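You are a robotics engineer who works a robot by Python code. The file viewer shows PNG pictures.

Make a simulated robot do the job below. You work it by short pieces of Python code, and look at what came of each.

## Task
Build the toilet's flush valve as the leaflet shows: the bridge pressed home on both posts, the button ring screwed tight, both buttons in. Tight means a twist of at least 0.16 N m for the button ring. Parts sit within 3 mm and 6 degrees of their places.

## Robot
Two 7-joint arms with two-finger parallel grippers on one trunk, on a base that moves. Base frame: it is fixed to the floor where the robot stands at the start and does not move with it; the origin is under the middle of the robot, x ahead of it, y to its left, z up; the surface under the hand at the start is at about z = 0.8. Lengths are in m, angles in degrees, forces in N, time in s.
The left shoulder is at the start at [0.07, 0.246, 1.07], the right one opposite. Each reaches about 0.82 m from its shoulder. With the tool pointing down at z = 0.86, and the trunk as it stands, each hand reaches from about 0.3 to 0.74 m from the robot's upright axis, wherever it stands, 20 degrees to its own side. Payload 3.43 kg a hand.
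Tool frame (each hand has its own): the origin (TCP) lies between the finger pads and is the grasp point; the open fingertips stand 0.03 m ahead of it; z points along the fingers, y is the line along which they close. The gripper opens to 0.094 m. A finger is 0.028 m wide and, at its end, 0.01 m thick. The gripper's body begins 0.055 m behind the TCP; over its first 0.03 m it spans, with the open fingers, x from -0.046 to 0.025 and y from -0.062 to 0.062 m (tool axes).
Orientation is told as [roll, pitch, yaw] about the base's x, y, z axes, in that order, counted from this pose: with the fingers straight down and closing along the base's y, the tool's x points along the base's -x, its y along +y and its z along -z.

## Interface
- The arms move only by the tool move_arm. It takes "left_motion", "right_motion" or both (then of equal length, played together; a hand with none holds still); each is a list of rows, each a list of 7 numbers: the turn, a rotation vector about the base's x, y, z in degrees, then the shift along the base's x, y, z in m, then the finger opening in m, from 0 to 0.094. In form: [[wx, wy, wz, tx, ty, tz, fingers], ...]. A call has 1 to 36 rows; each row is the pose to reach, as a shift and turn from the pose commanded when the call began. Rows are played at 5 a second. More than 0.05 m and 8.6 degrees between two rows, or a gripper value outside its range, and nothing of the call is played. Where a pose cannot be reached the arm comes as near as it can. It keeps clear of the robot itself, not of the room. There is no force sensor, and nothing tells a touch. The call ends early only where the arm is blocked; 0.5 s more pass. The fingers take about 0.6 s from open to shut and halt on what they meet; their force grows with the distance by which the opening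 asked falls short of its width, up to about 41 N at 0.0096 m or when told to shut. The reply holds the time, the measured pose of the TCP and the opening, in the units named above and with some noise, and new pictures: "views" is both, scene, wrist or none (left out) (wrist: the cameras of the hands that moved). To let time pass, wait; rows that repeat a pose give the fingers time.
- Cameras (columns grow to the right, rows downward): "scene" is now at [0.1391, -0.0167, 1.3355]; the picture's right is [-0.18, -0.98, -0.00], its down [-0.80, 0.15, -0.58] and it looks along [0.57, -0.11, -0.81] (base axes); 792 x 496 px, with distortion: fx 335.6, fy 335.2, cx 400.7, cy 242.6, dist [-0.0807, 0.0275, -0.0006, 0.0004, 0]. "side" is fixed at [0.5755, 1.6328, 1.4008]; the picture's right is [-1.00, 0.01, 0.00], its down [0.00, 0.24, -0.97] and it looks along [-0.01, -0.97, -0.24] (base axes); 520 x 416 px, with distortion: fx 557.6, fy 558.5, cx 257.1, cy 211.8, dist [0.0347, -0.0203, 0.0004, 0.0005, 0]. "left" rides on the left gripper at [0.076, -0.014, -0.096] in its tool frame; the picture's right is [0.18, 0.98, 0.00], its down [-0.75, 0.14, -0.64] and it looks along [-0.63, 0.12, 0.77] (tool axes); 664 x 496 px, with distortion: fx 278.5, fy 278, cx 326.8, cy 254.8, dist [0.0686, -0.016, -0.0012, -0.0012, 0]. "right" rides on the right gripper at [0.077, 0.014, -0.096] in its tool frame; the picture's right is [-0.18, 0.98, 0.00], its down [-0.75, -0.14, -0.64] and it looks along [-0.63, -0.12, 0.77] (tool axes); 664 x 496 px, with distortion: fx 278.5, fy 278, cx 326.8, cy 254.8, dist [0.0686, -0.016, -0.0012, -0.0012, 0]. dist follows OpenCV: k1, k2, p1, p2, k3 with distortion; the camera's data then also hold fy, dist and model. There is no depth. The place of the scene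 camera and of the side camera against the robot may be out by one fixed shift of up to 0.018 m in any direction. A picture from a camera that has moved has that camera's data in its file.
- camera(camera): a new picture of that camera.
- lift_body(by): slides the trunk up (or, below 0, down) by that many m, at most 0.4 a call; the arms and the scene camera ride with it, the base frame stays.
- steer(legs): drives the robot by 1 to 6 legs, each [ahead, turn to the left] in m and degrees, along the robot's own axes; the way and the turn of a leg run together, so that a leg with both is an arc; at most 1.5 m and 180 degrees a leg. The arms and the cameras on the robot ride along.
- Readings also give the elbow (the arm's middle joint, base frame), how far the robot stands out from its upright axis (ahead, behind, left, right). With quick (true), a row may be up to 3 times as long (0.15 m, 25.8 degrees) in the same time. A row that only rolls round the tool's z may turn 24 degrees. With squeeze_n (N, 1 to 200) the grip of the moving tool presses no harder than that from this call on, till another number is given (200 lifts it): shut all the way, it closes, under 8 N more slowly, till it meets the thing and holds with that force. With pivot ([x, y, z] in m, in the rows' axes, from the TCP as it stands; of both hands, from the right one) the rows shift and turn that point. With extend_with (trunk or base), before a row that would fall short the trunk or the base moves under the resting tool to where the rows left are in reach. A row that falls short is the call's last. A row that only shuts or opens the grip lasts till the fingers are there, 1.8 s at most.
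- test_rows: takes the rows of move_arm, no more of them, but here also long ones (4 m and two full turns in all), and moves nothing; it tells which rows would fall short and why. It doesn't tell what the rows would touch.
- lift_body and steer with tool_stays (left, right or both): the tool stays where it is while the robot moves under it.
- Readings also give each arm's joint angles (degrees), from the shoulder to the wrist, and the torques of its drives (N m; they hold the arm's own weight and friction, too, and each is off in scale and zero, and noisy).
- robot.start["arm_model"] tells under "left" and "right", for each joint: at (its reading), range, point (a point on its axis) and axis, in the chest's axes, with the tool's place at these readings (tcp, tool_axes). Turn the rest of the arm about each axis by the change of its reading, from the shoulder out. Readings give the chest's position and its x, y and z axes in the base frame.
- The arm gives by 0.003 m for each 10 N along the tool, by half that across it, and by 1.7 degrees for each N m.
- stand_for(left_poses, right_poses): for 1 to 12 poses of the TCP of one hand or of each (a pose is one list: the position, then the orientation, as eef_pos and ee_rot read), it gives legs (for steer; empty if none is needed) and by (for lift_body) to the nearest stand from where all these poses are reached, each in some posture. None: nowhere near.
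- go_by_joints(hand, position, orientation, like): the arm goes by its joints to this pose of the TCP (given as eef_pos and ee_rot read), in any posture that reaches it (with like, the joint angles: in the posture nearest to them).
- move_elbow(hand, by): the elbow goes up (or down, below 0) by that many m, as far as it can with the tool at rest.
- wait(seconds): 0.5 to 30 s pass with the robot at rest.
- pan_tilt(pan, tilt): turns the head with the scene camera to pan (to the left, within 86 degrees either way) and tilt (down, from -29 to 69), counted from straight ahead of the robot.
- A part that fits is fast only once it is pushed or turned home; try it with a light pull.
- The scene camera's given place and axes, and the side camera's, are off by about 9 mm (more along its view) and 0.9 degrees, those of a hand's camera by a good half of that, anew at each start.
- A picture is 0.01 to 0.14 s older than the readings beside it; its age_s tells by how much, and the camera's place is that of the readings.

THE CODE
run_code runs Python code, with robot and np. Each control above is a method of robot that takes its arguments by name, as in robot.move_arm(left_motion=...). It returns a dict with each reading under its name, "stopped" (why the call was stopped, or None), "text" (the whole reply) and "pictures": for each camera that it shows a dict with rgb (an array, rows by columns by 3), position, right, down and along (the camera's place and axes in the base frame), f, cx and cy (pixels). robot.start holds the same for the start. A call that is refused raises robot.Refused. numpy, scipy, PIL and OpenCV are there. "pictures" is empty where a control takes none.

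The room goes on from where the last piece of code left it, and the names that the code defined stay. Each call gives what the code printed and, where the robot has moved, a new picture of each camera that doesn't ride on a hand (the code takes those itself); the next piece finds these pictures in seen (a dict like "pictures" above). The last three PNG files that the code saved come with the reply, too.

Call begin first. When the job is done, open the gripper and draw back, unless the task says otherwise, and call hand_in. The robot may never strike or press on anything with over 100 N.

Request:
begin()

```text
The code runs in /workdir/runs/start0.
clock: 0.0
left_eef_pos: [0.4815, 0.0809, 1.1897]
left_ee_rot: [0.1, 0.0, -0.1]
left_width: 0.0941
left_joint angles: [159.0, 5.2, 36.9, 72.2, 21.3, -114.3, 70.7]
left_joint torques: [11.86, 2.68, 2.29, -8.21, 0.21, -0.09, 0.03]
left_elbow: [0.199, 0.2532, 1.3341]
right_eef_pos: [0.3815, -0.3409, 1.1399]
right_ee_rot: [0.0, 0.0, 0.1]
right_width: 0.094
right_joint angles: [169.6, 65.7, 43.5, 107.8, -0.2, -141.6, 90.8]
right_joint torques: [6.78, -8.76, 9.39, -5.8, -0.1, 0.04, -0.12]
right_elbow: [0.1171, -0.5026, 1.1998]
trunk travel left (down, up): [-0.65, 0.19]
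robot x, y, heading: [0.0013, -0.0006, -0.2]
stands out: [0.536, 0.272, 0.328, 0.578]
chest position: [0.0003, -0.0005, 1.0693]
chest axes: [[1.0, 0.0, -0.0001], [0.0, 1.0, 0.0001], [0.0001, -0.0001, 1.0]]
head pan, tilt: [-10.5, 54.6]
at 0 s; pictures: scene, side
```

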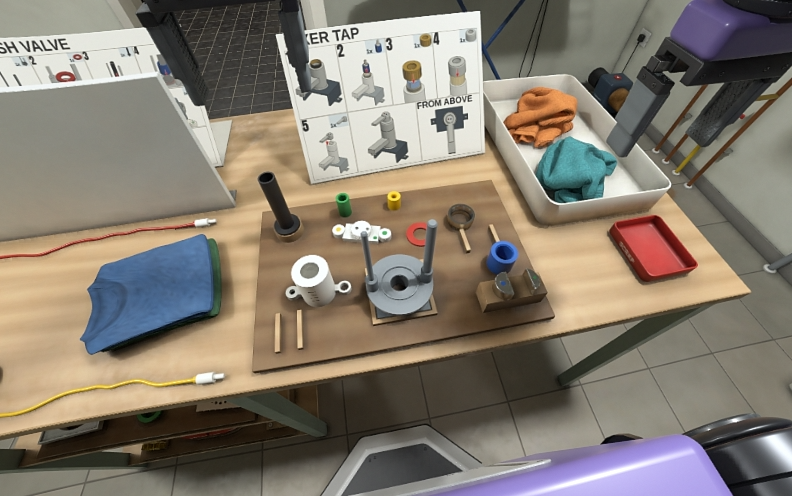

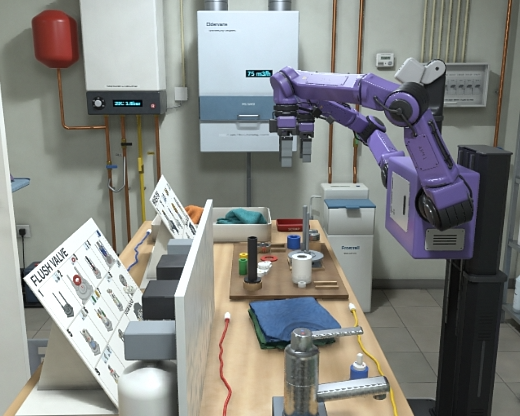

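```python
import numpy as np, cv2, json
from PIL import Image
print(robot.start.keys())
for k,v in robot.start.items():
    if k not in ('pictures','text'): print(k, v)
for k,v in robot.start['pictures'].items():
    print(k,{a:b for a,b in v.items() if a!='rgb'})
def save(p,name,scale=1,crop=None):
    im=p['rgb'] if isinstance(p,dict) else p
    if crop: im=im[crop[1]:crop[3],crop[0]:crop[2]]
    if scale!=1: im=cv2.resize(im,None,fx=scale,fy=scale,interpolation=cv2.INTER_CUBIC)
    Image.fromarray(im).save(name)
r=robot.camera(camera='left'); save(r['pictures']['left'],'l.png',1.5)
r=robot.camera(camera='right'); save(r['pictures']['right'],'r.png',1.5)
save(robot.start['pictures']['scene'],'s.png',4,(240,160,570,380))
```

```text
dict_keys(['stopped', 'text', 'clock', 'left_eef_pos', 'left_ee_rot', 'left_width', 'left_joint angles', 'left_joint torques', 'left_elbow', 'right_eef_pos', 'right_ee_rot', 'right_width', 'right_joint angles', 'right_joint torques', 'right_elbow', 'trunk travel left (down, up)', 'robot x, y, heading', 'stands out', 'chest position', 'chest axes', 'head pan, tilt', 'pictures', 'arm_model'])
stopped None
clock 0.0
left_eef_pos [0.4815, 0.0809, 1.1897]
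left_ee_rot [0.1, 0.0, -0.1]
left_width 0.0941
left_joint angles [159.0, 5.2, 36.9, 72.2, 21.3, -114.3, 70.7]
left_joint torques [11.86, 2.68, 2.29, -8.21, 0.21, -0.09, 0.03]
left_elbow [0.199, 0.2532, 1.3341]
right_eef_pos [0.3815, -0.3409, 1.1399]
right_ee_rot [0.0, 0.0, 0.1]
right_width 0.094
right_joint angles [169.6, 65.7, 43.5, 107.8, -0.2, -141.6, 90.8]
right_joint torques [6.78, -8.76, 9.39, -5.8, -0.1, 0.04, -0.12]
right_elbow [0.1171, -0.5026, 1.1998]
trunk travel left (down, up) [-0.65, 0.19]
robot x, y, heading [0.0013, -0.0006, -0.2]
stands out [0.536, 0.272, 0.328, 0.578]
chest position [0.0003, -0.0005, 1.0693]
chest axes [[1.0, 0.0, -0.0001], [0.0, 1.0, 0.0001], [0.0001, -0.0001, 1.0]]
head pan, tilt [-10.5, 54.6]
arm_model {'left': {'at': [158.97, 5.18, 36.9, 72.2, 21.31, -114.32, 70.65], 'range': [[-66.0, 170.0], [-23.0, 147.0], [-147.0, 147.0], [2.0, 144.0], [-164.0, 164.0], [-164.0, 164.0], [-172.0, 172.0]], 'point': [[0.0699, 0.1772, 0.0001], [0.0699, 0.2464, 0.0], [0.1009, 0.2543, 0.0808], [0.1961, 0.2549, 0.2622], [0.289, 0.2049, 0.2969], [0.4797, 0.0817, 0.3104], [0.4797, 0.0817, 0.2554]], 'axis': [[0.0, -1.0, 0.0001], [-0.9334, 0.0001, 0.3588], [-0.3574, -0.0905, -0.9296], [0.5345, 0.7964, -0.283], [-0.8385, 0.5417, -0.0593], [-0.8172, -0.287, 0.4998], [-0.0006, 0.0004, 1.0]], 'slides': [False, False, False, False, False, False, False], 'tcp': [0.4798, 0.0816, 0.1204], 'tool_axes': [[-1.0, -0.0003, -0.0006], [-0.0003, 1.0, -0.0004], [0.0006, -0.0004, -1.0]]}, 'right': {'at': [169.6, 65.69, 43.49, 107.83, -0.24, -141.63, 90.77], 'range': [[-66.0, 170.0], [-23.0, 147.0], [-147.0, 147.0], [2.0, 144.0], [-164.0, 164.0], [-164.0, 164.0], [-172.0, 172.0]], 'point': [[0.0699, -0.1769, 0.0001], [0.0699, -0.2461, 0.0001], [0.0763, -0.3253, 0.0353], [0.1159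, -0.5016, 0.1318], [0.2073, -0.466, 0.1839], [0.3812, -0.3411, 0.2609], [0.3812, -0.3411, 0.2059]], 'axis': [[0.0, -1.0, 0.0001], [0.9836, 0.0, -0.1804], [0.0743, -0.9113, 0.4051], [-0.5576, 0.2988, 0.7745], [0.7643, 0.5489, 0.3385], [0.8663, 0.0129, -0.4993], [0.0009, 0.0002, -1.0]], 'slides': [False, False, False, False, False, False, False], 'tcp': [0.3813, -0.3411, 0.0709], 'tool_axes': [[-1.0, -0.0013, -0.0009], [-0.0013, 1.0, 0.0002], [0.0009, 0.0002, -1.0]]}}
scene {'position': array([ 0.1391, -0.0167,  1.3355]), 'right': array([-1.831e-01, -9.831e-01, -1.000e-04]), 'down': array([-0.8011,  0.1493, -0.5796]), 'along': array([ 0.5698, -0.106 , -0.8149]), 'f': 335.6, 'cx': 400.7, 'cy': 242.6, 'fy': 335.2, 'dist': array([-0.0807,  0.0275, -0.0006,  0.0004,  0.    ]), 'model': 'radial', 'age_s': 0.037}
right {'position': array([ 0.3039, -0.3279,  1.2371]), 'right': array([0.1825, 0.9831, 0.001 ]), 'down': array([ 0.7531, -0.1405,  0.6427]), 'along': array([ 0.632 , -0.1166, -0.7661]), 'f': 278.5, 'cx': 326.8, 'cy': 254.8, 'fy': 278.0, 'dist': array([ 0.0686, -0.016 , -0.0012, -0.0012,  0.    ]), 'model': 'radial', 'age_s': 0.053}
left {'position': array([0.4035, 0.0658, 1.2859]), 'right': array([-0.1845,  0.9829,  0.0015]), 'down': array([0.7535, 0.1405, 0.6422]), 'along': array([ 0.6309,  0.1196, -0.7665]), 'f': 278.5, 'cx': 326.8, 'cy': 254.8, 'fy': 278.0, 'dist': array([ 0.0686, -0.016 , -0.0012, -0.0012,  0.    ]), 'model': 'radial', 'age_s': 0.037}
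side {'position': array([0.5755, 1.6328, 1.4008]), 'right': array([-0.9999,  0.0106,  0.    ]), 'down': array([ 0.0026,  0.2413, -0.9704]), 'along': array([-0.0103, -0.9704, -0.2413]), 'f': 557.6, 'cx': 257.1, 'cy': 211.8, 'fy': 558.5, 'dist': array([ 0.0347, -0.0203,  0.0004,  0.0005,  0.    ]), 'model': 'radial', 'age_s': 0.068}
at 0 s; pictures: l.png, r.png, s.png
```

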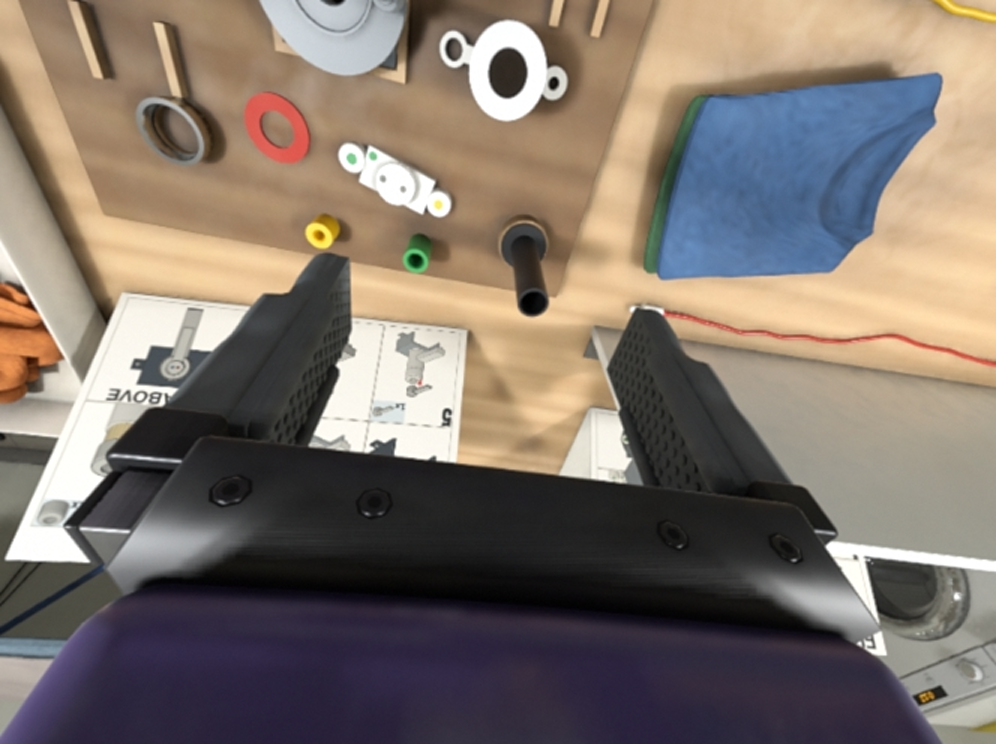

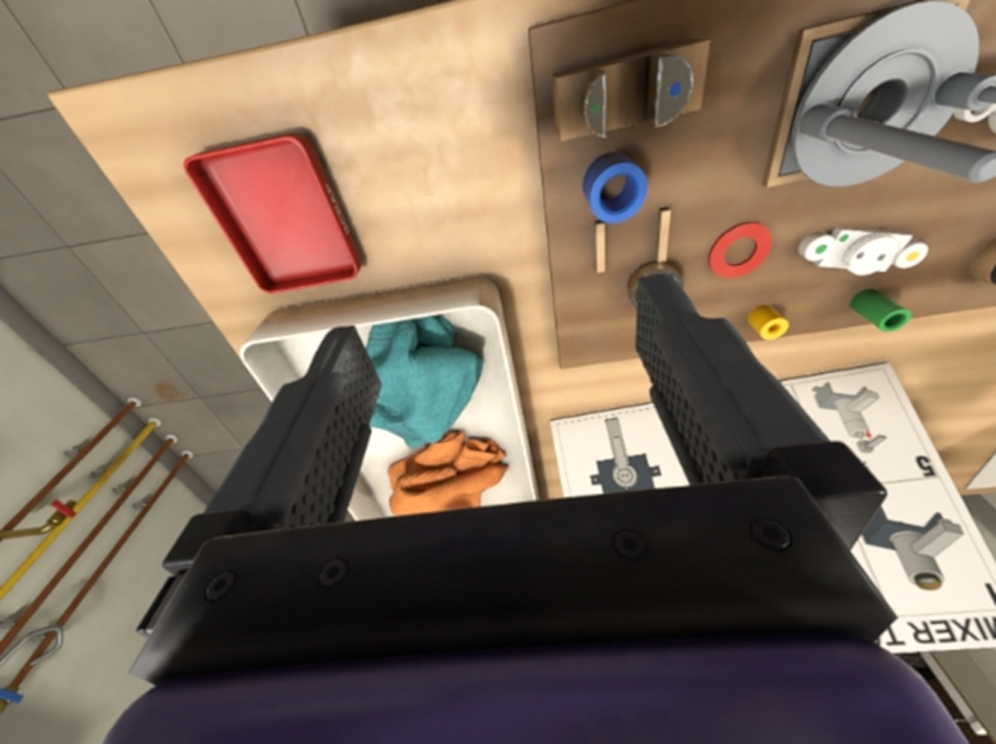

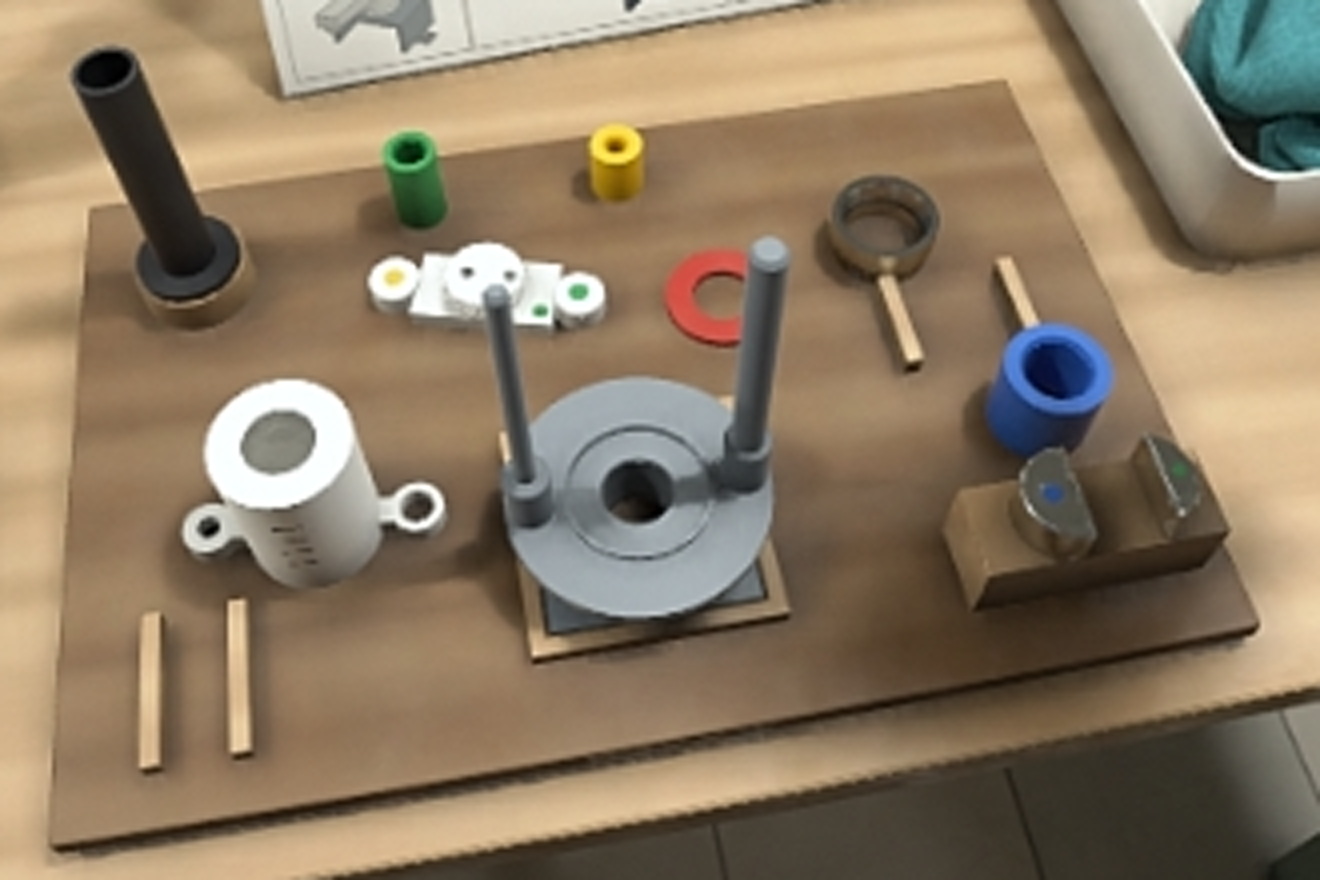

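```python
r=robot.camera(camera='side'); save(r['pictures']['side'],'side.png',4,(0,160,330,416))
r=robot.pan_tilt(pan=35,tilt=35); save(r['pictures']['scene'],'s.png',2)
print(r['text'])
```

```text
clock: 1.5
left_eef_pos: [0.4816, 0.0809, 1.1897]
left_ee_rot: [0.1, 0.0, -0.1]
left_width: 0.0941
left_joint angles: [159.0, 5.2, 36.9, 72.2, 21.3, -114.3, 70.7]
left_joint torques: [12.47, 2.39, 2.17, -8.0, 0.25, -0.13, -0.02]
left_elbow: [0.199, 0.2532, 1.3341]
right_eef_pos: [0.3815, -0.3409, 1.1399]
right_ee_rot: [0.0, 0.0, 0.1]
right_width: 0.094
right_joint angles: [169.6, 65.7, 43.5, 107.8, -0.2, -141.6, 90.8]
right_joint torques: [6.83, -9.01, 9.19, -5.64, -0.07, -0.03, -0.06]
right_elbow: [0.1171, -0.5026, 1.1998]
trunk travel left (down, up): [-0.65, 0.19]
robot x, y, heading: [0.0013, -0.0006, -0.2]
stands out: [0.536, 0.272, 0.328, 0.578]
chest position: [0.0003, -0.0005, 1.0693]
chest axes: [[1.0, 0.0, -0.0001], [0.0, 1.0, 0.0001], [0.0001, -0.0001, 1.0]]
head pan, tilt: [35.0, 35.0]
at 2 s; pictures: scene, side, side.png, s.png
```

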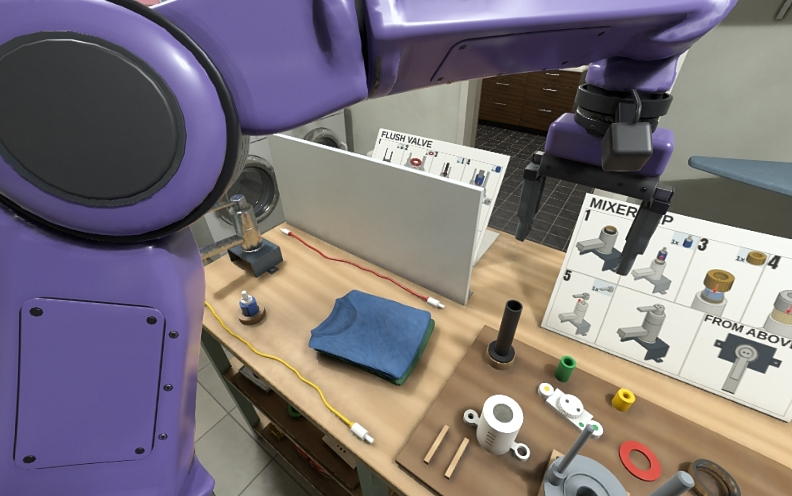

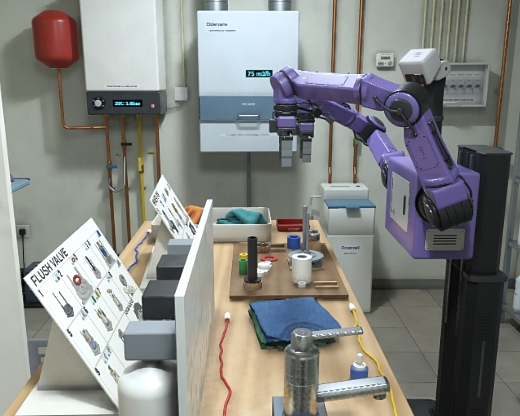

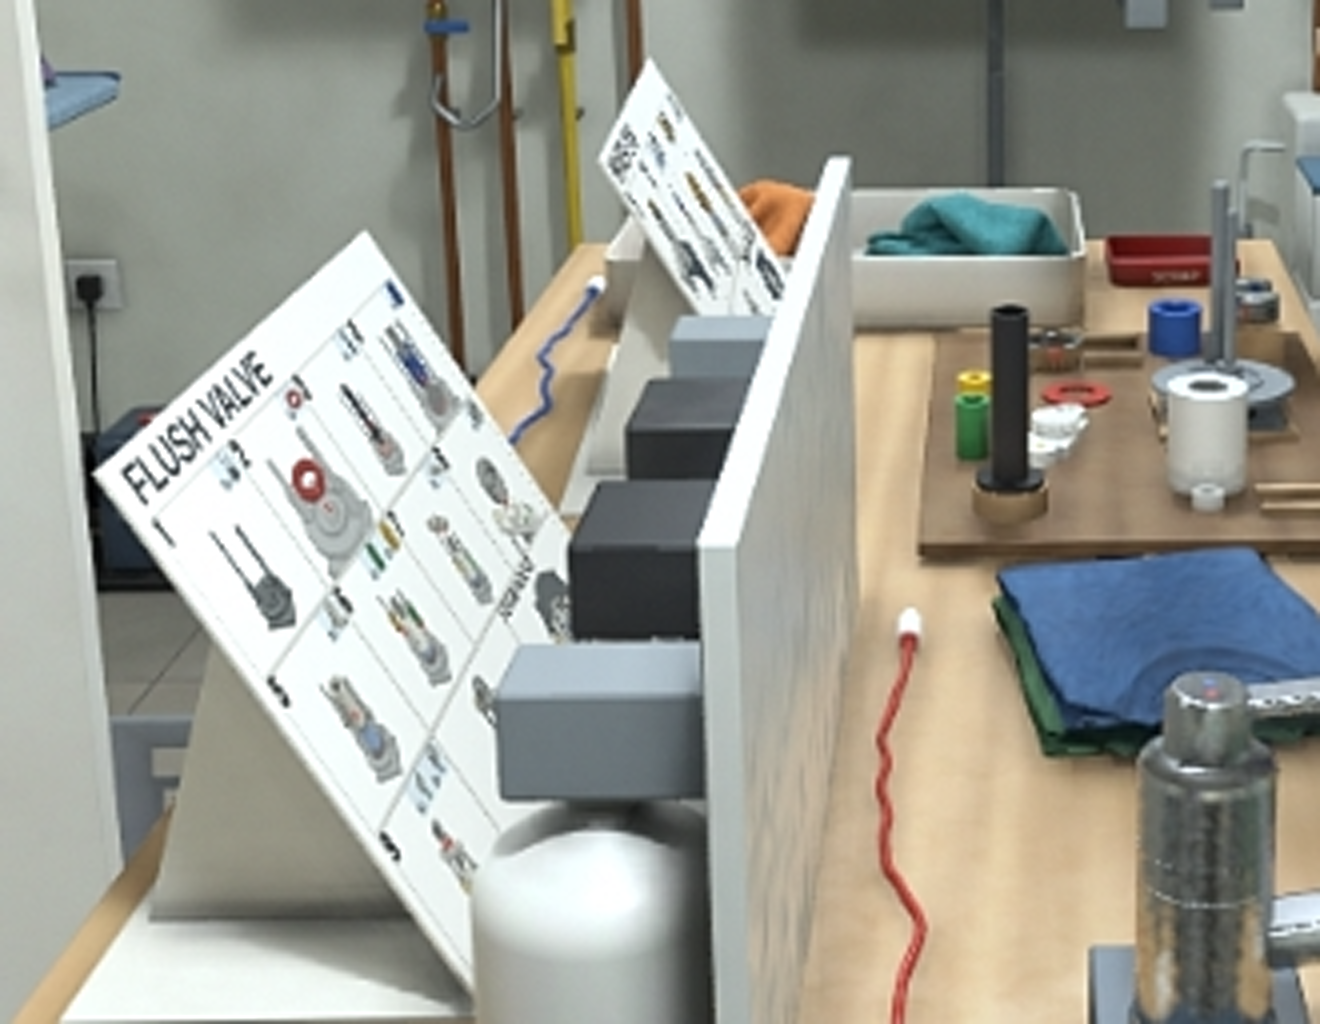

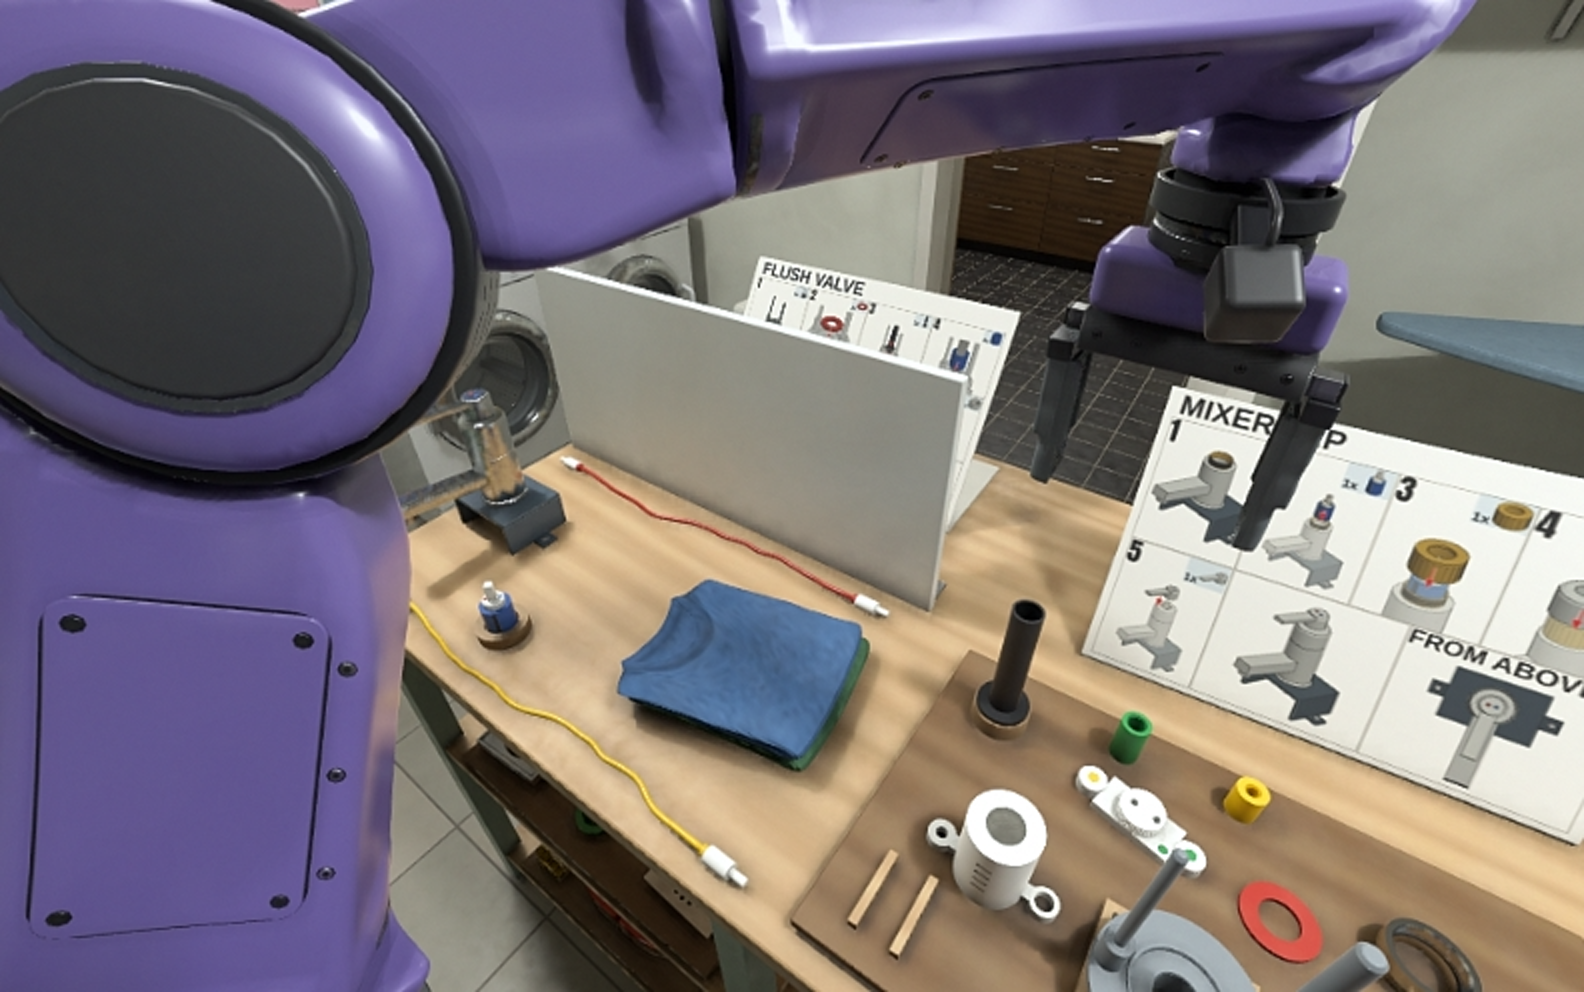

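```python
from scipy.spatial.transform import Rotation as Rot
def K(p): return np.array([[p['f'],0,p['cx']],[0,p.get('fy',p['f']),p['cy']],[0,0,1.]])
def Rc(p):
    M=np.array([p['right'],p['down'],p['along']],float).T
    u,s,vt=np.linalg.svd(M); return u@vt
def ray(p,uv):
    n=cv2.undistortPointsIter(np.array([[uv]],float),K(p),np.array(p['dist'],float),None,None,(3,50,1e-10))[0,0]
    d=Rc(p)@np.array([n[0],n[1],1.]); return np.array(p['position'],float),d/np.linalg.norm(d)
def onz(p,uv,z):
    o,d=ray(p,uv); return o+d*(z-o[2])/d[2]
def proj(p,X):
    X=np.atleast_2d(np.array(X,float)); Xc=(X-p['position'])@Rc(p)
    return cv2.projectPoints(Xc,np.zeros(3),np.zeros(3),K(p),np.array(p['dist'],float))[0][:,0]
def tri(obs):
    A=np.zeros((3,3));b=np.zeros(3);rs=[]
    for p,uv in obs:
        o,d=ray(p,uv);M=np.eye(3)-np.outer(d,d);A+=M;b+=M@o;rs.append((o,M))
    X=np.linalg.solve(A,b); return X,[round(float(np.linalg.norm(M@(X-o))),4) for o,M in rs]
np.set_printoptions(precision=4,suppress=True,linewidth=160)
S1=seen['scene'];SD=seen['side'];S0=robot.start['pictures']['scene']
print('leaf TL',tri([(S1,(380,128.5)),(SD,(23.5,278))]))
print('leaf TR',tri([(S1,(510,156)),(SD,(91,218))]))
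print('screen TR',tri([(S1,(482,189)),(SD,(210,199.5))]))
print('screen TL',tri([(S1,(268,131)),(SD,(180,296))]))
print('tube top',tri([(S1,(513.5,305)),(SD,(252.5,238))]))
print('tube top',tri([(S0,(266.5,177.5)),(SD,(252.5,238))]))
print('thick post top',tri([(S0,(432,223)),(SD,(305,205.5))]))
print('thin post top',tri([(S0,(364.3,233)),(SD,(308,212))]))
print('mat corner',tri([(S0,(262.5,212)),(SD,(230,296))]))
```

```text
leaf TL (array([0.9681, 0.7235, 1.0636]), [0.0048, 0.0048])
leaf TR (array([0.9695, 0.3064, 1.0624]), [0.0062, 0.0062])
screen TR (array([0.6818, 0.2629, 1.0968]), [0.0051, 0.0051])
screen TL (array([0.6811, 0.8919, 1.0992]), [0.0065, 0.0065])
tube top (array([0.5762, 0.1387, 0.9581]), [0.0054, 0.0054])
tube top (array([0.5741, 0.1275, 0.9525]), [0.0024, 0.0024])
thick post top (array([ 0.404, -0.108,  0.989]), [0.0009, 0.0009])
thin post top (array([ 0.4033, -0.018 ,  0.9898]), [0.0009, 0.0009])
mat corner (array([0.6379, 0.1865, 0.8036]), [0.0034, 0.0034])
at 2 s; pictures: none, as the robot has not moved
```

```python
R0=Rot.from_matrix(np.diag([-1.,1,-1]))
def RR(e): return Rot.from_euler('xyz',e,degrees=True)*R0
def EE(R): return (R*R0.inv()).as_euler('xyz',degrees=True)
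last=dict(robot.start)
cmd={h:{'p':np.array(robot.start[h+'_eef_pos'],float),'R':RR(robot.start[h+'_ee_rot']),'w':0.094} for h in ('left','right')}
def sync(h,r=None):
    r=r or last
    cmd[h]['p']=np.array(r[h+'_eef_pos'],float); cmd[h]['R']=RR(r[h+'_ee_rot'])
def st(h,r=None):
    r=r or last
    print(h,'t',r['clock'],'pos',r[h+'_eef_pos'],'rot',r[h+'_ee_rot'],'w',r[h+'_width'],'err mm',np.round((np.array(r[h+'_eef_pos'])-cmd[h]['p'])*1000,1),'stop',r['stopped'])
def mkrows(h,wps,step=0.04,astep=8):
    p0,Rs,w0=cmd[h]['p'],cmd[h]['R'],cmd[h]['w']
    out=[];p,R,w=p0,Rs,w0
    for wp in wps:
        p1=np.array(wp[0],float) if wp[0] is not None else p
        R1=R if len(wp)<2 or wp[1] is None else (wp[1] if isinstance(wp[1],Rot) else RR(wp[1]))
        w1=w if len(wp)<3 or wp[2] is None else wp[2]
        rv=(R1*R.inv()).as_rotvec()
        n=max(1,int(np.ceil(np.linalg.norm(p1-p)/step-1e-6)),int(np.ceil(np.degrees(np.linalg.norm(rv))/astep-1e-6)))
        for i in range(1,n+1):
            t=i/n; out.append((p+(p1-p)*t,Rot.from_rotvec(rv*t)*R,w1))
        p,R,w=p1,R1,w1
    return out
def rel(h,poses):
    p0,Rs=cmd[h]['p'],cmd[h]['R']
    return [[*map(float,(R*Rs.inv()).as_rotvec(degrees=True)),*map(float,p-p0),float(w)] for p,R,w in poses]
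def play(h,poses,quiet=False,**kw):
    global last
    for i in range(0,len(poses),36):
        ch=poses[i:i+36]
        r=robot.move_arm(**{h+'_motion':rel(h,ch)},**kw); last=r
        cmd[h].update(p=ch[-1][0].copy(),R=ch[-1][1],w=ch[-1][2])
        if r['stopped']:
            print('STOPPED',r['text']); sync(h); return r
    if not quiet: st(h)
    return r
def go(h,p=None,R=None,w=None,step=0.04,astep=8,**kw):
    return play(h,mkrows(h,[(p,R,w)],step,astep),**kw)
def path(h,wps,step=0.04,astep=8,**kw):
    return play(h,mkrows(h,wps,step,astep),**kw)
def test(h,wps):
    ps=mkrows(h,wps,0.1,20)
    r=robot.test_rows(**{h+'_motion':rel(h,ps)}); print(r['text']); return r
def cam(c):
    global last
    r=robot.camera(camera=c); p=r['pictures'][c]
    if 'left_eef_pos' in r: last=r
    p['rd']={k:v for k,v in last.items() if k not in('pictures','text')}
    return p
test('left',[((0.55,0.35,1.25),(0,-15,0)),((0.76,0.5,1.22),(0,-25,0))])
```

```text
left hand would fall short: row 5, 6 (row 5: the arm is stretched; short by 0.075 m and 3.0 degrees; no clear posture reaches the last pose from here; it does with the base 0.2 m ahead and 0.0 to the left; with extend_with the robot looks for a place from which the rows are in reach)
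at 2 s; pictures: scene, side
```

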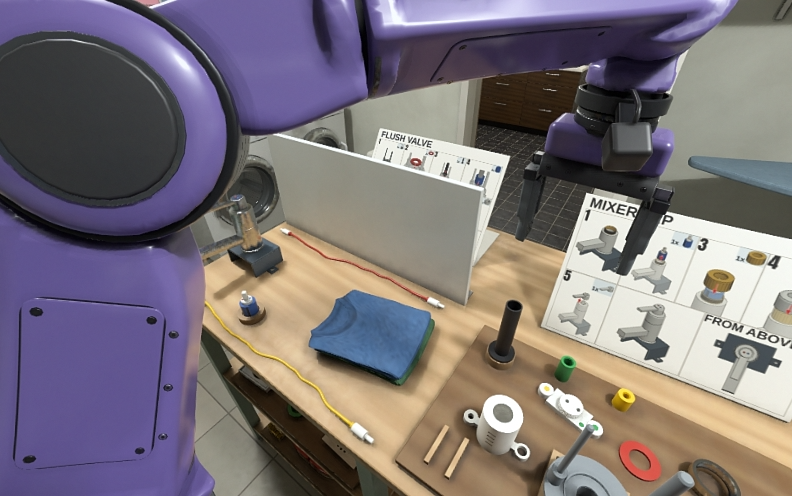

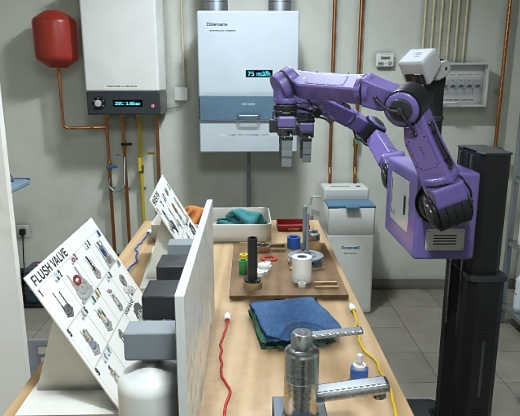

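```python
r=robot.lift_body(by=0.17); last=r; sync('left'); sync('right'); st('left'); st('right'); print(r['left_joint angles'])
def Rdir(z,x):
    z=np.array(z,float);z/=np.linalg.norm(z);x=np.array(x,float);x-=z*(x@z);x/=np.linalg.norm(x)
    return Rot.from_matrix(np.array([x,np.cross(z,x),z]).T)
Rv=Rdir((1,0,-1),(1,0,1)); print(EE(Rv))
for s in (1,-1):
    test('left',[((0.5,0.35,1.3),(0,0,90*s)),((0.55,0.42,1.25),(0,0,179*s))])
    test('left',[((0.5,0.35,1.3),(0,0,90*s)),((0.55,0.42,1.25),(0,0,179*s)),((0.75,0.46,1.17),Rv)])
```

```text
left t 4.2 pos [0.4802, 0.0802, 1.3604] rot [0.1, 0.0, -0.1] w 0.0941 err mm [0. 0. 0.] stop None
right t 4.2 pos [0.3817, -0.3415, 1.3094] rot [0.0, 0.0, 0.1] w 0.094 err mm [0. 0. 0.] stop None
[158.9, 5.2, 36.9, 72.1, 21.4, -114.5, 70.7]
[   0.   45. -180.]
every row is in reach
left hand would fall short: row 13 (row 13: the arm is stretched; short by 0.061 m and 294.0 degrees; another posture of the arm reaches the last pose; with extend_with the robot looks for a place from which the rows are in reach)
every row is in reach
every row is in reach
at 4 s; pictures: scene, side
```

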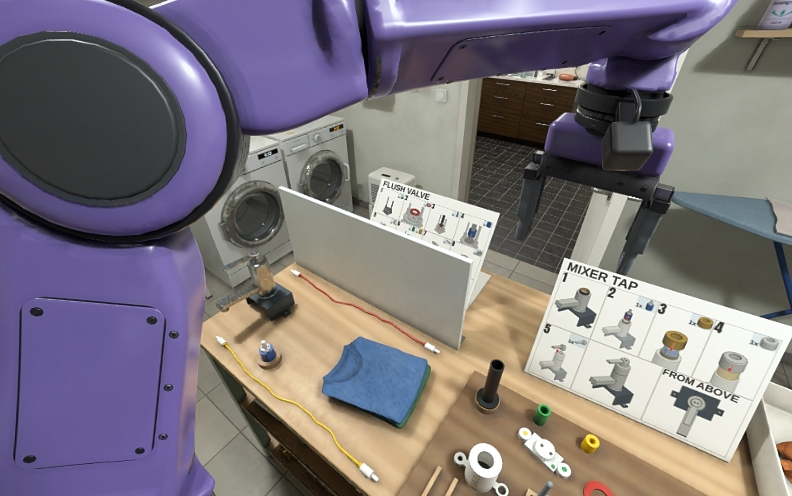

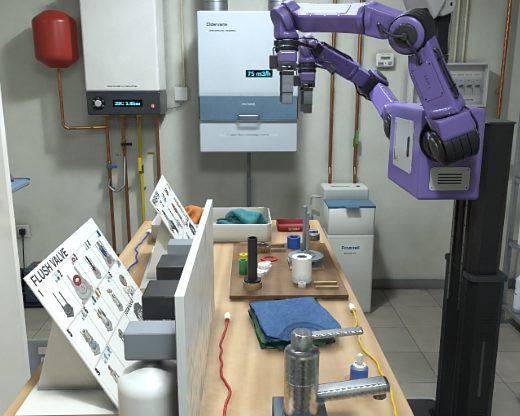

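```python
r=path('left',[((0.5,0.35,1.3),(0,0,-90)),((0.55,0.42,1.27),(0,0,-179)),((0.75,0.46,1.22),Rv)])
print(r['left_joint angles'],r['left_elbow'])
p=cam('left'); save(p,'l.png',2); print(p['position'])
```

```text
left t 11.8 pos [0.7493, 0.4624, 1.2209] rot [0.0, 45.1, -179.8] w 0.0941 err mm [-0.7  2.4  0.9] stop None
[100.2, 46.2, 93.9, 46.8, -74.7, -68.0, -160.4] [0.2889, 0.4338, 1.2832]
[0.7358 0.4745 1.3416]
at 12 s; pictures: scene, side, l.png
```

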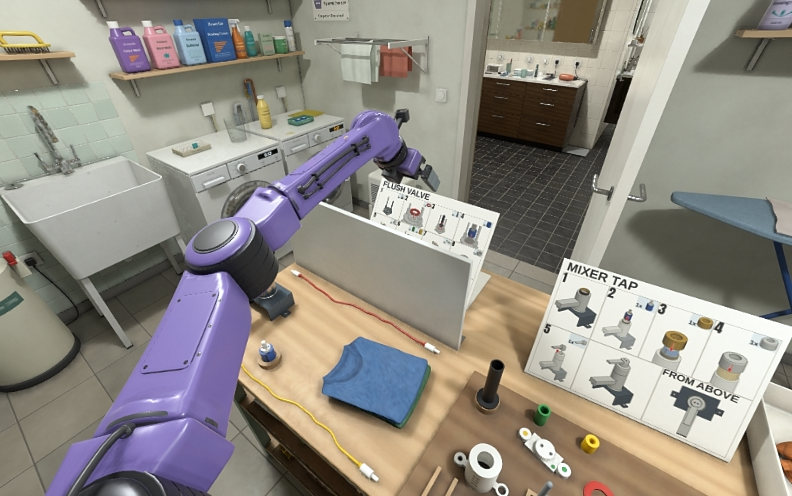

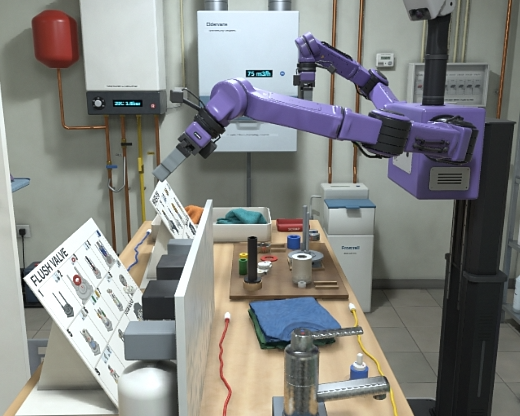

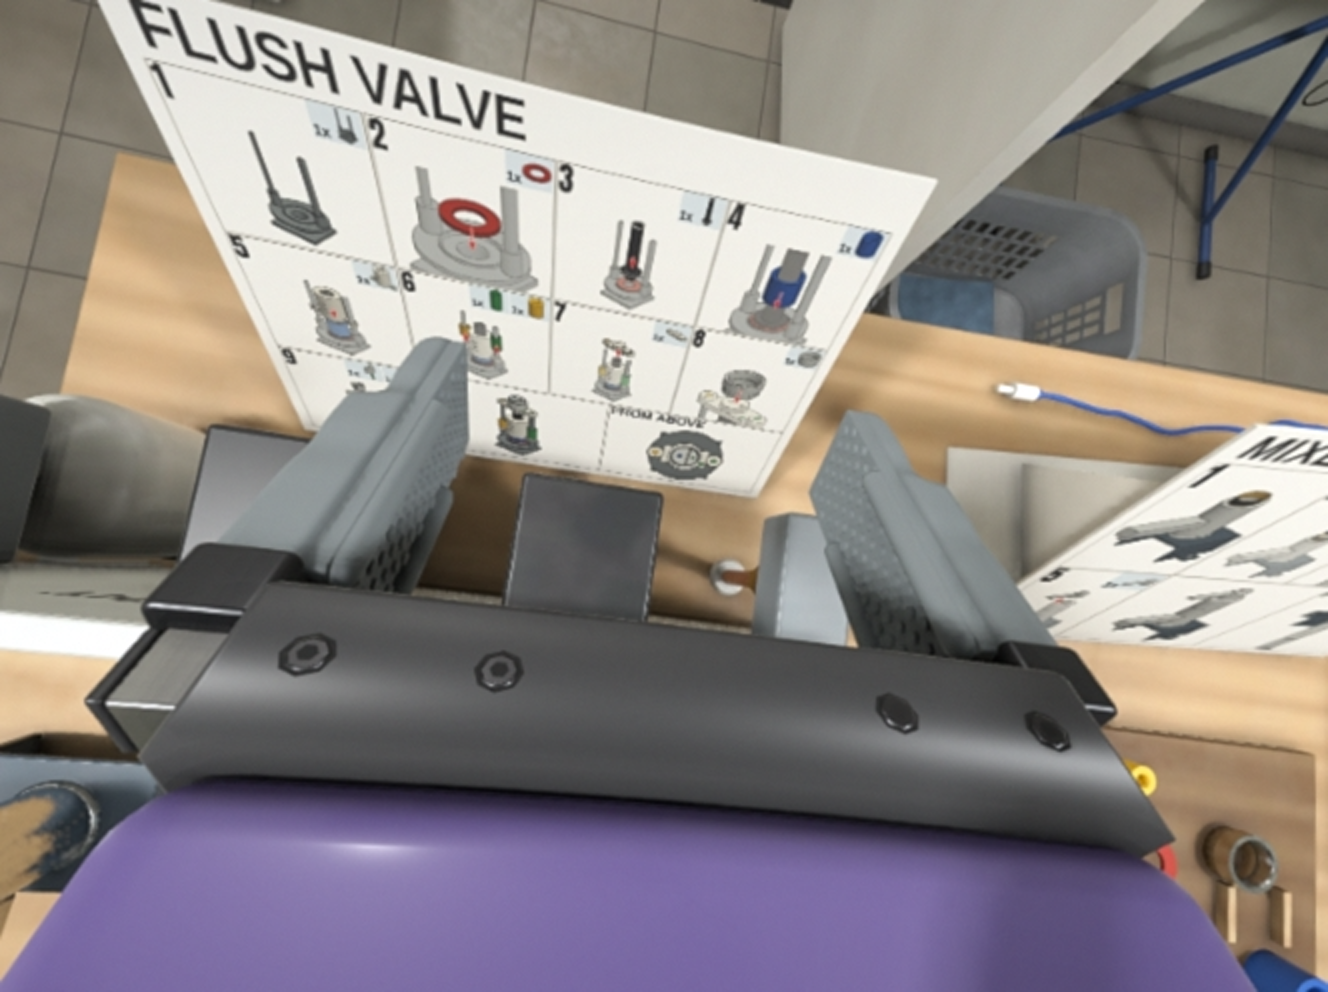

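```python
L1=p
print('BR',tri([(L1,(378.5,248.5)),(L1,(378.5,248.5))]) if 0 else onz(L1,(378.5,248.5),0.805), 'TR', onz(L1,(468.5,89),1.063))
Rv2=Rdir((0.6,0.15,-0.8),(0.8,0.25,0.6))
test('left',[((0.775,0.48,1.145),Rv2)])
```

```text
BR [0.8166 0.31   0.805 ] TR [0.968  0.3109 1.063 ]
left hand would fall short: row 1 (row 1: the arm is stretched; short by 0.005 m and 1.0 degrees; no clear posture reaches the last pose from here; it does with the base 0.1 m ahead and 0.0 to the left; it does with the tool turned by [8.0, -29.0, 1.0] degrees about the base axes; with extend_with the robot looks for a place from which the rows are in reach)
at 12 s; pictures: scene, side
```

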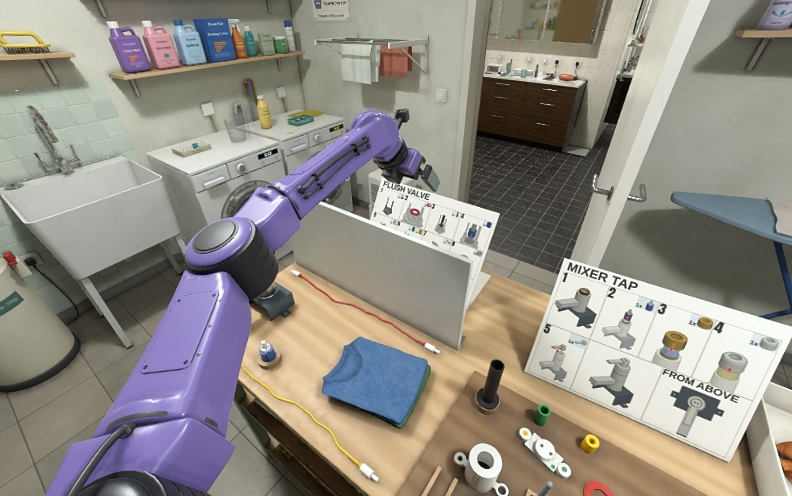

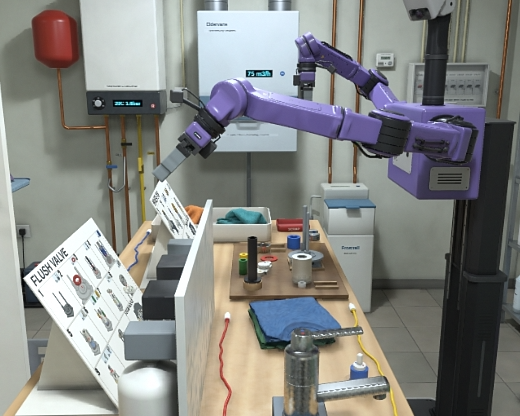

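```python
def camavg(c,n=4):
    ps=[cam(c) for i in range(n)]
    p=dict(ps[-1]); p['rgb']=np.mean([q['rgb'] for q in ps],0).round().astype(np.uint8)
    for k in ('position','right','down','along'): p[k]=np.mean([q[k] for q in ps],0)
    return p
def rect(p,O,U,V,res):
    O,U,V=map(np.array,(O,U,V));W=int(np.linalg.norm(U)/res);H=int(np.linalg.norm(V)/res)
    a,b=np.meshgrid((np.arange(W)+.5)/W,(np.arange(H)+.5)/H)
    X=O+a[...,None]*U+b[...,None]*V
    Xc=(X-p['position'])@Rc(p);x=Xc[...,0]/Xc[...,2];y=Xc[...,1]/Xc[...,2];r2=x*x+y*y
    k1,k2,p1,p2,k3=p['dist'];f=1+k1*r2+k2*r2*r2+k3*r2**3
    u=p['f']*(x*f+2*p1*x*y+p2*(r2+2*x*x))+p['cx'];v=p['fy']*(y*f+p1*(r2+2*y*y)+2*p2*x*y)+p['cy']
    bad=(r2>3.5)|(Xc[...,2]<0);u[bad]=-10
    return cv2.remap(p['rgb'],u.astype('f4'),v.astype('f4'),cv2.INTER_CUBIC)
r=go('left',(0.765,0.47,1.14),Rv2)
L2=camavg('left'); save(L2,'l.png',2); print(L2['position'])
LO,LU,LV=(0.968,0.73,1.063),(0,-0.425,0),(-0.1514,0,-0.258)
save(rect(L2,LO,LU,LV,0.00028),'leaf.png')
```

```text
left t 13.5 pos [0.7629, 0.4715, 1.1382] rot [1.8, 37.6, -162.6] w 0.0941 err mm [-2.1  1.5 -1.8] stop None
[0.7604 0.4878 1.2605]
at 14 s; pictures: scene, side, l.png, leaf.png
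```

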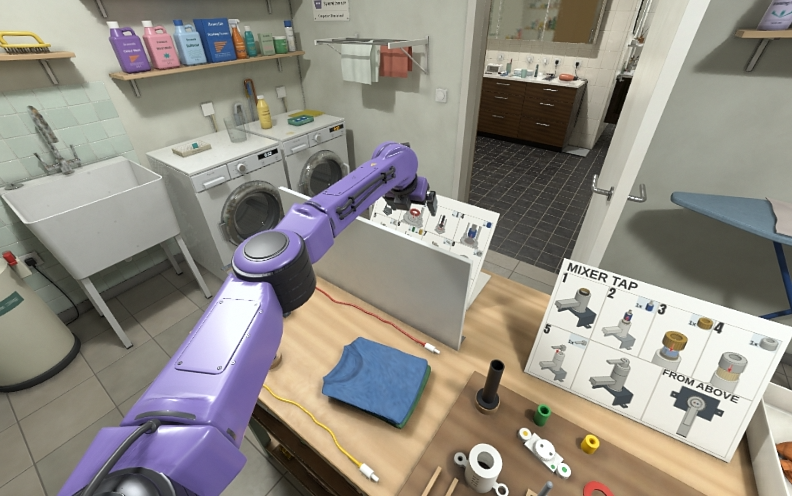

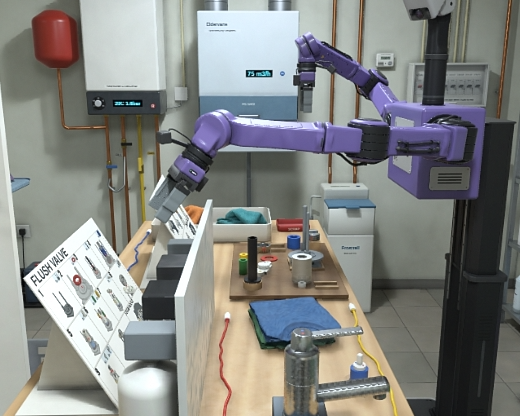

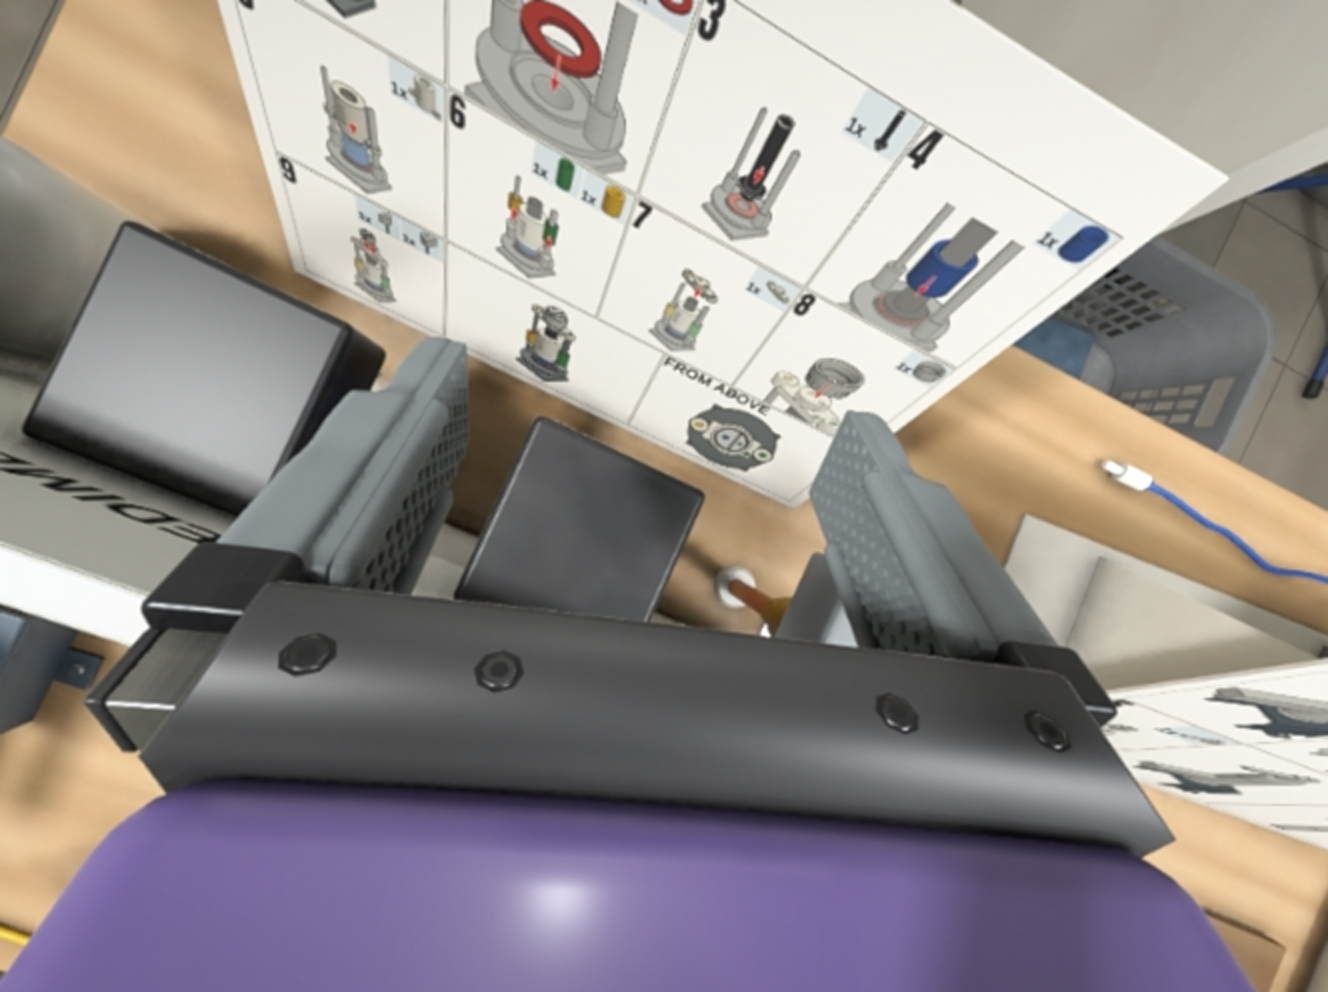

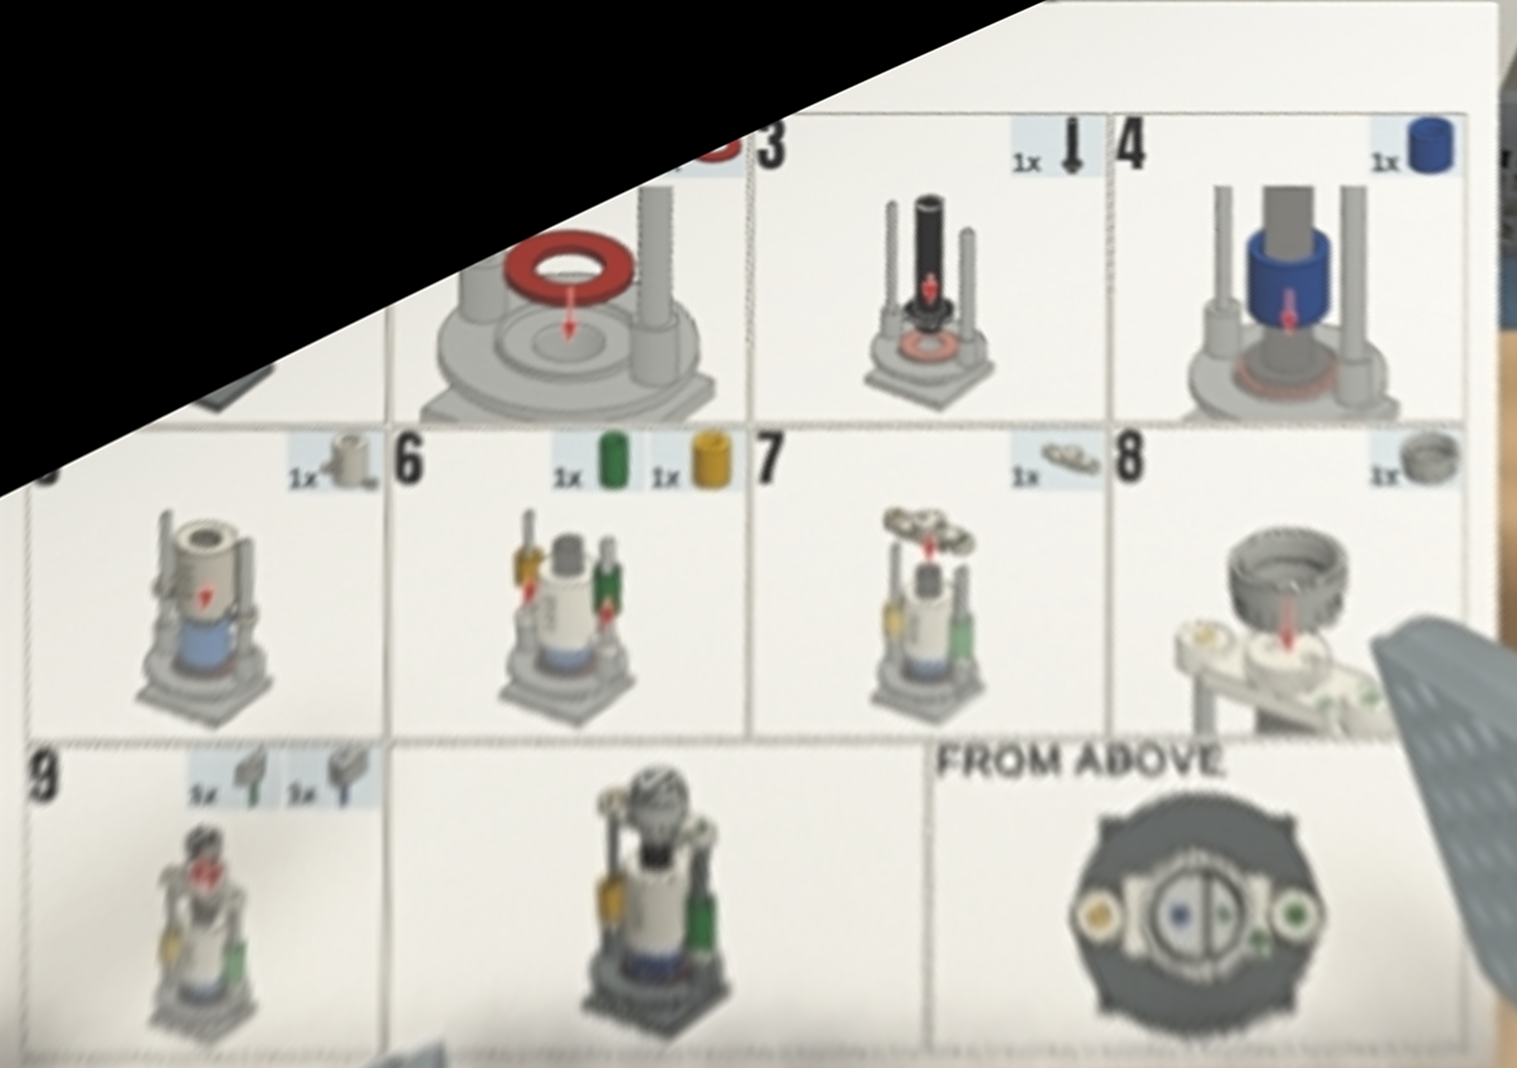

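```python
Ls=[L2]
for pp,zz,xx in [((0.78,0.50,1.15),(0.72,0.25,-0.65),(0.65,0.2,0.72)),((0.765,0.52,1.14),(0.62,0.3,-0.72),(0.8,0.0,0.6)),((0.785,0.42,1.13),(0.62,0.1,-0.78),(0.8,0.1,0.6))]:
    Rq=Rdir(zz,xx)
    t=robot.test_rows(left_motion=rel('left',mkrows('left',[(pp,Rq)])))['text']; print(t[:150])
    if 'every row' in t:
        go('left',pp,Rq); Ls.append(camavg('left'))
for i,p in enumerate(Ls[1:]): save(rect(p,LO,LU,LV,0.00028),f'leaf{i}.png')
```

```text
every row is in reach
left t 14.6 pos [0.7791, 0.4997, 1.1498] rot [-2.0, 49.4, -163.2] w 0.0941 err mm [-0.9 -0.3 -0.2] stop None
every row is in reach
left t 15.7 pos [0.7648, 0.5208, 1.1382] rot [-18.6, 40.3, 178.4] w 0.0941 err mm [-0.2  0.8 -1.8] stop None
every row is in reach
left t 17.0 pos [0.7859, 0.4248, 1.1292] rot [-1.1, 38.9, -172.7] w 0.0941 err mm [ 0.9  4.8 -0.8] stop None
at 17 s; pictures: scene, side, leaf0.png, leaf1.png, leaf2.png
```

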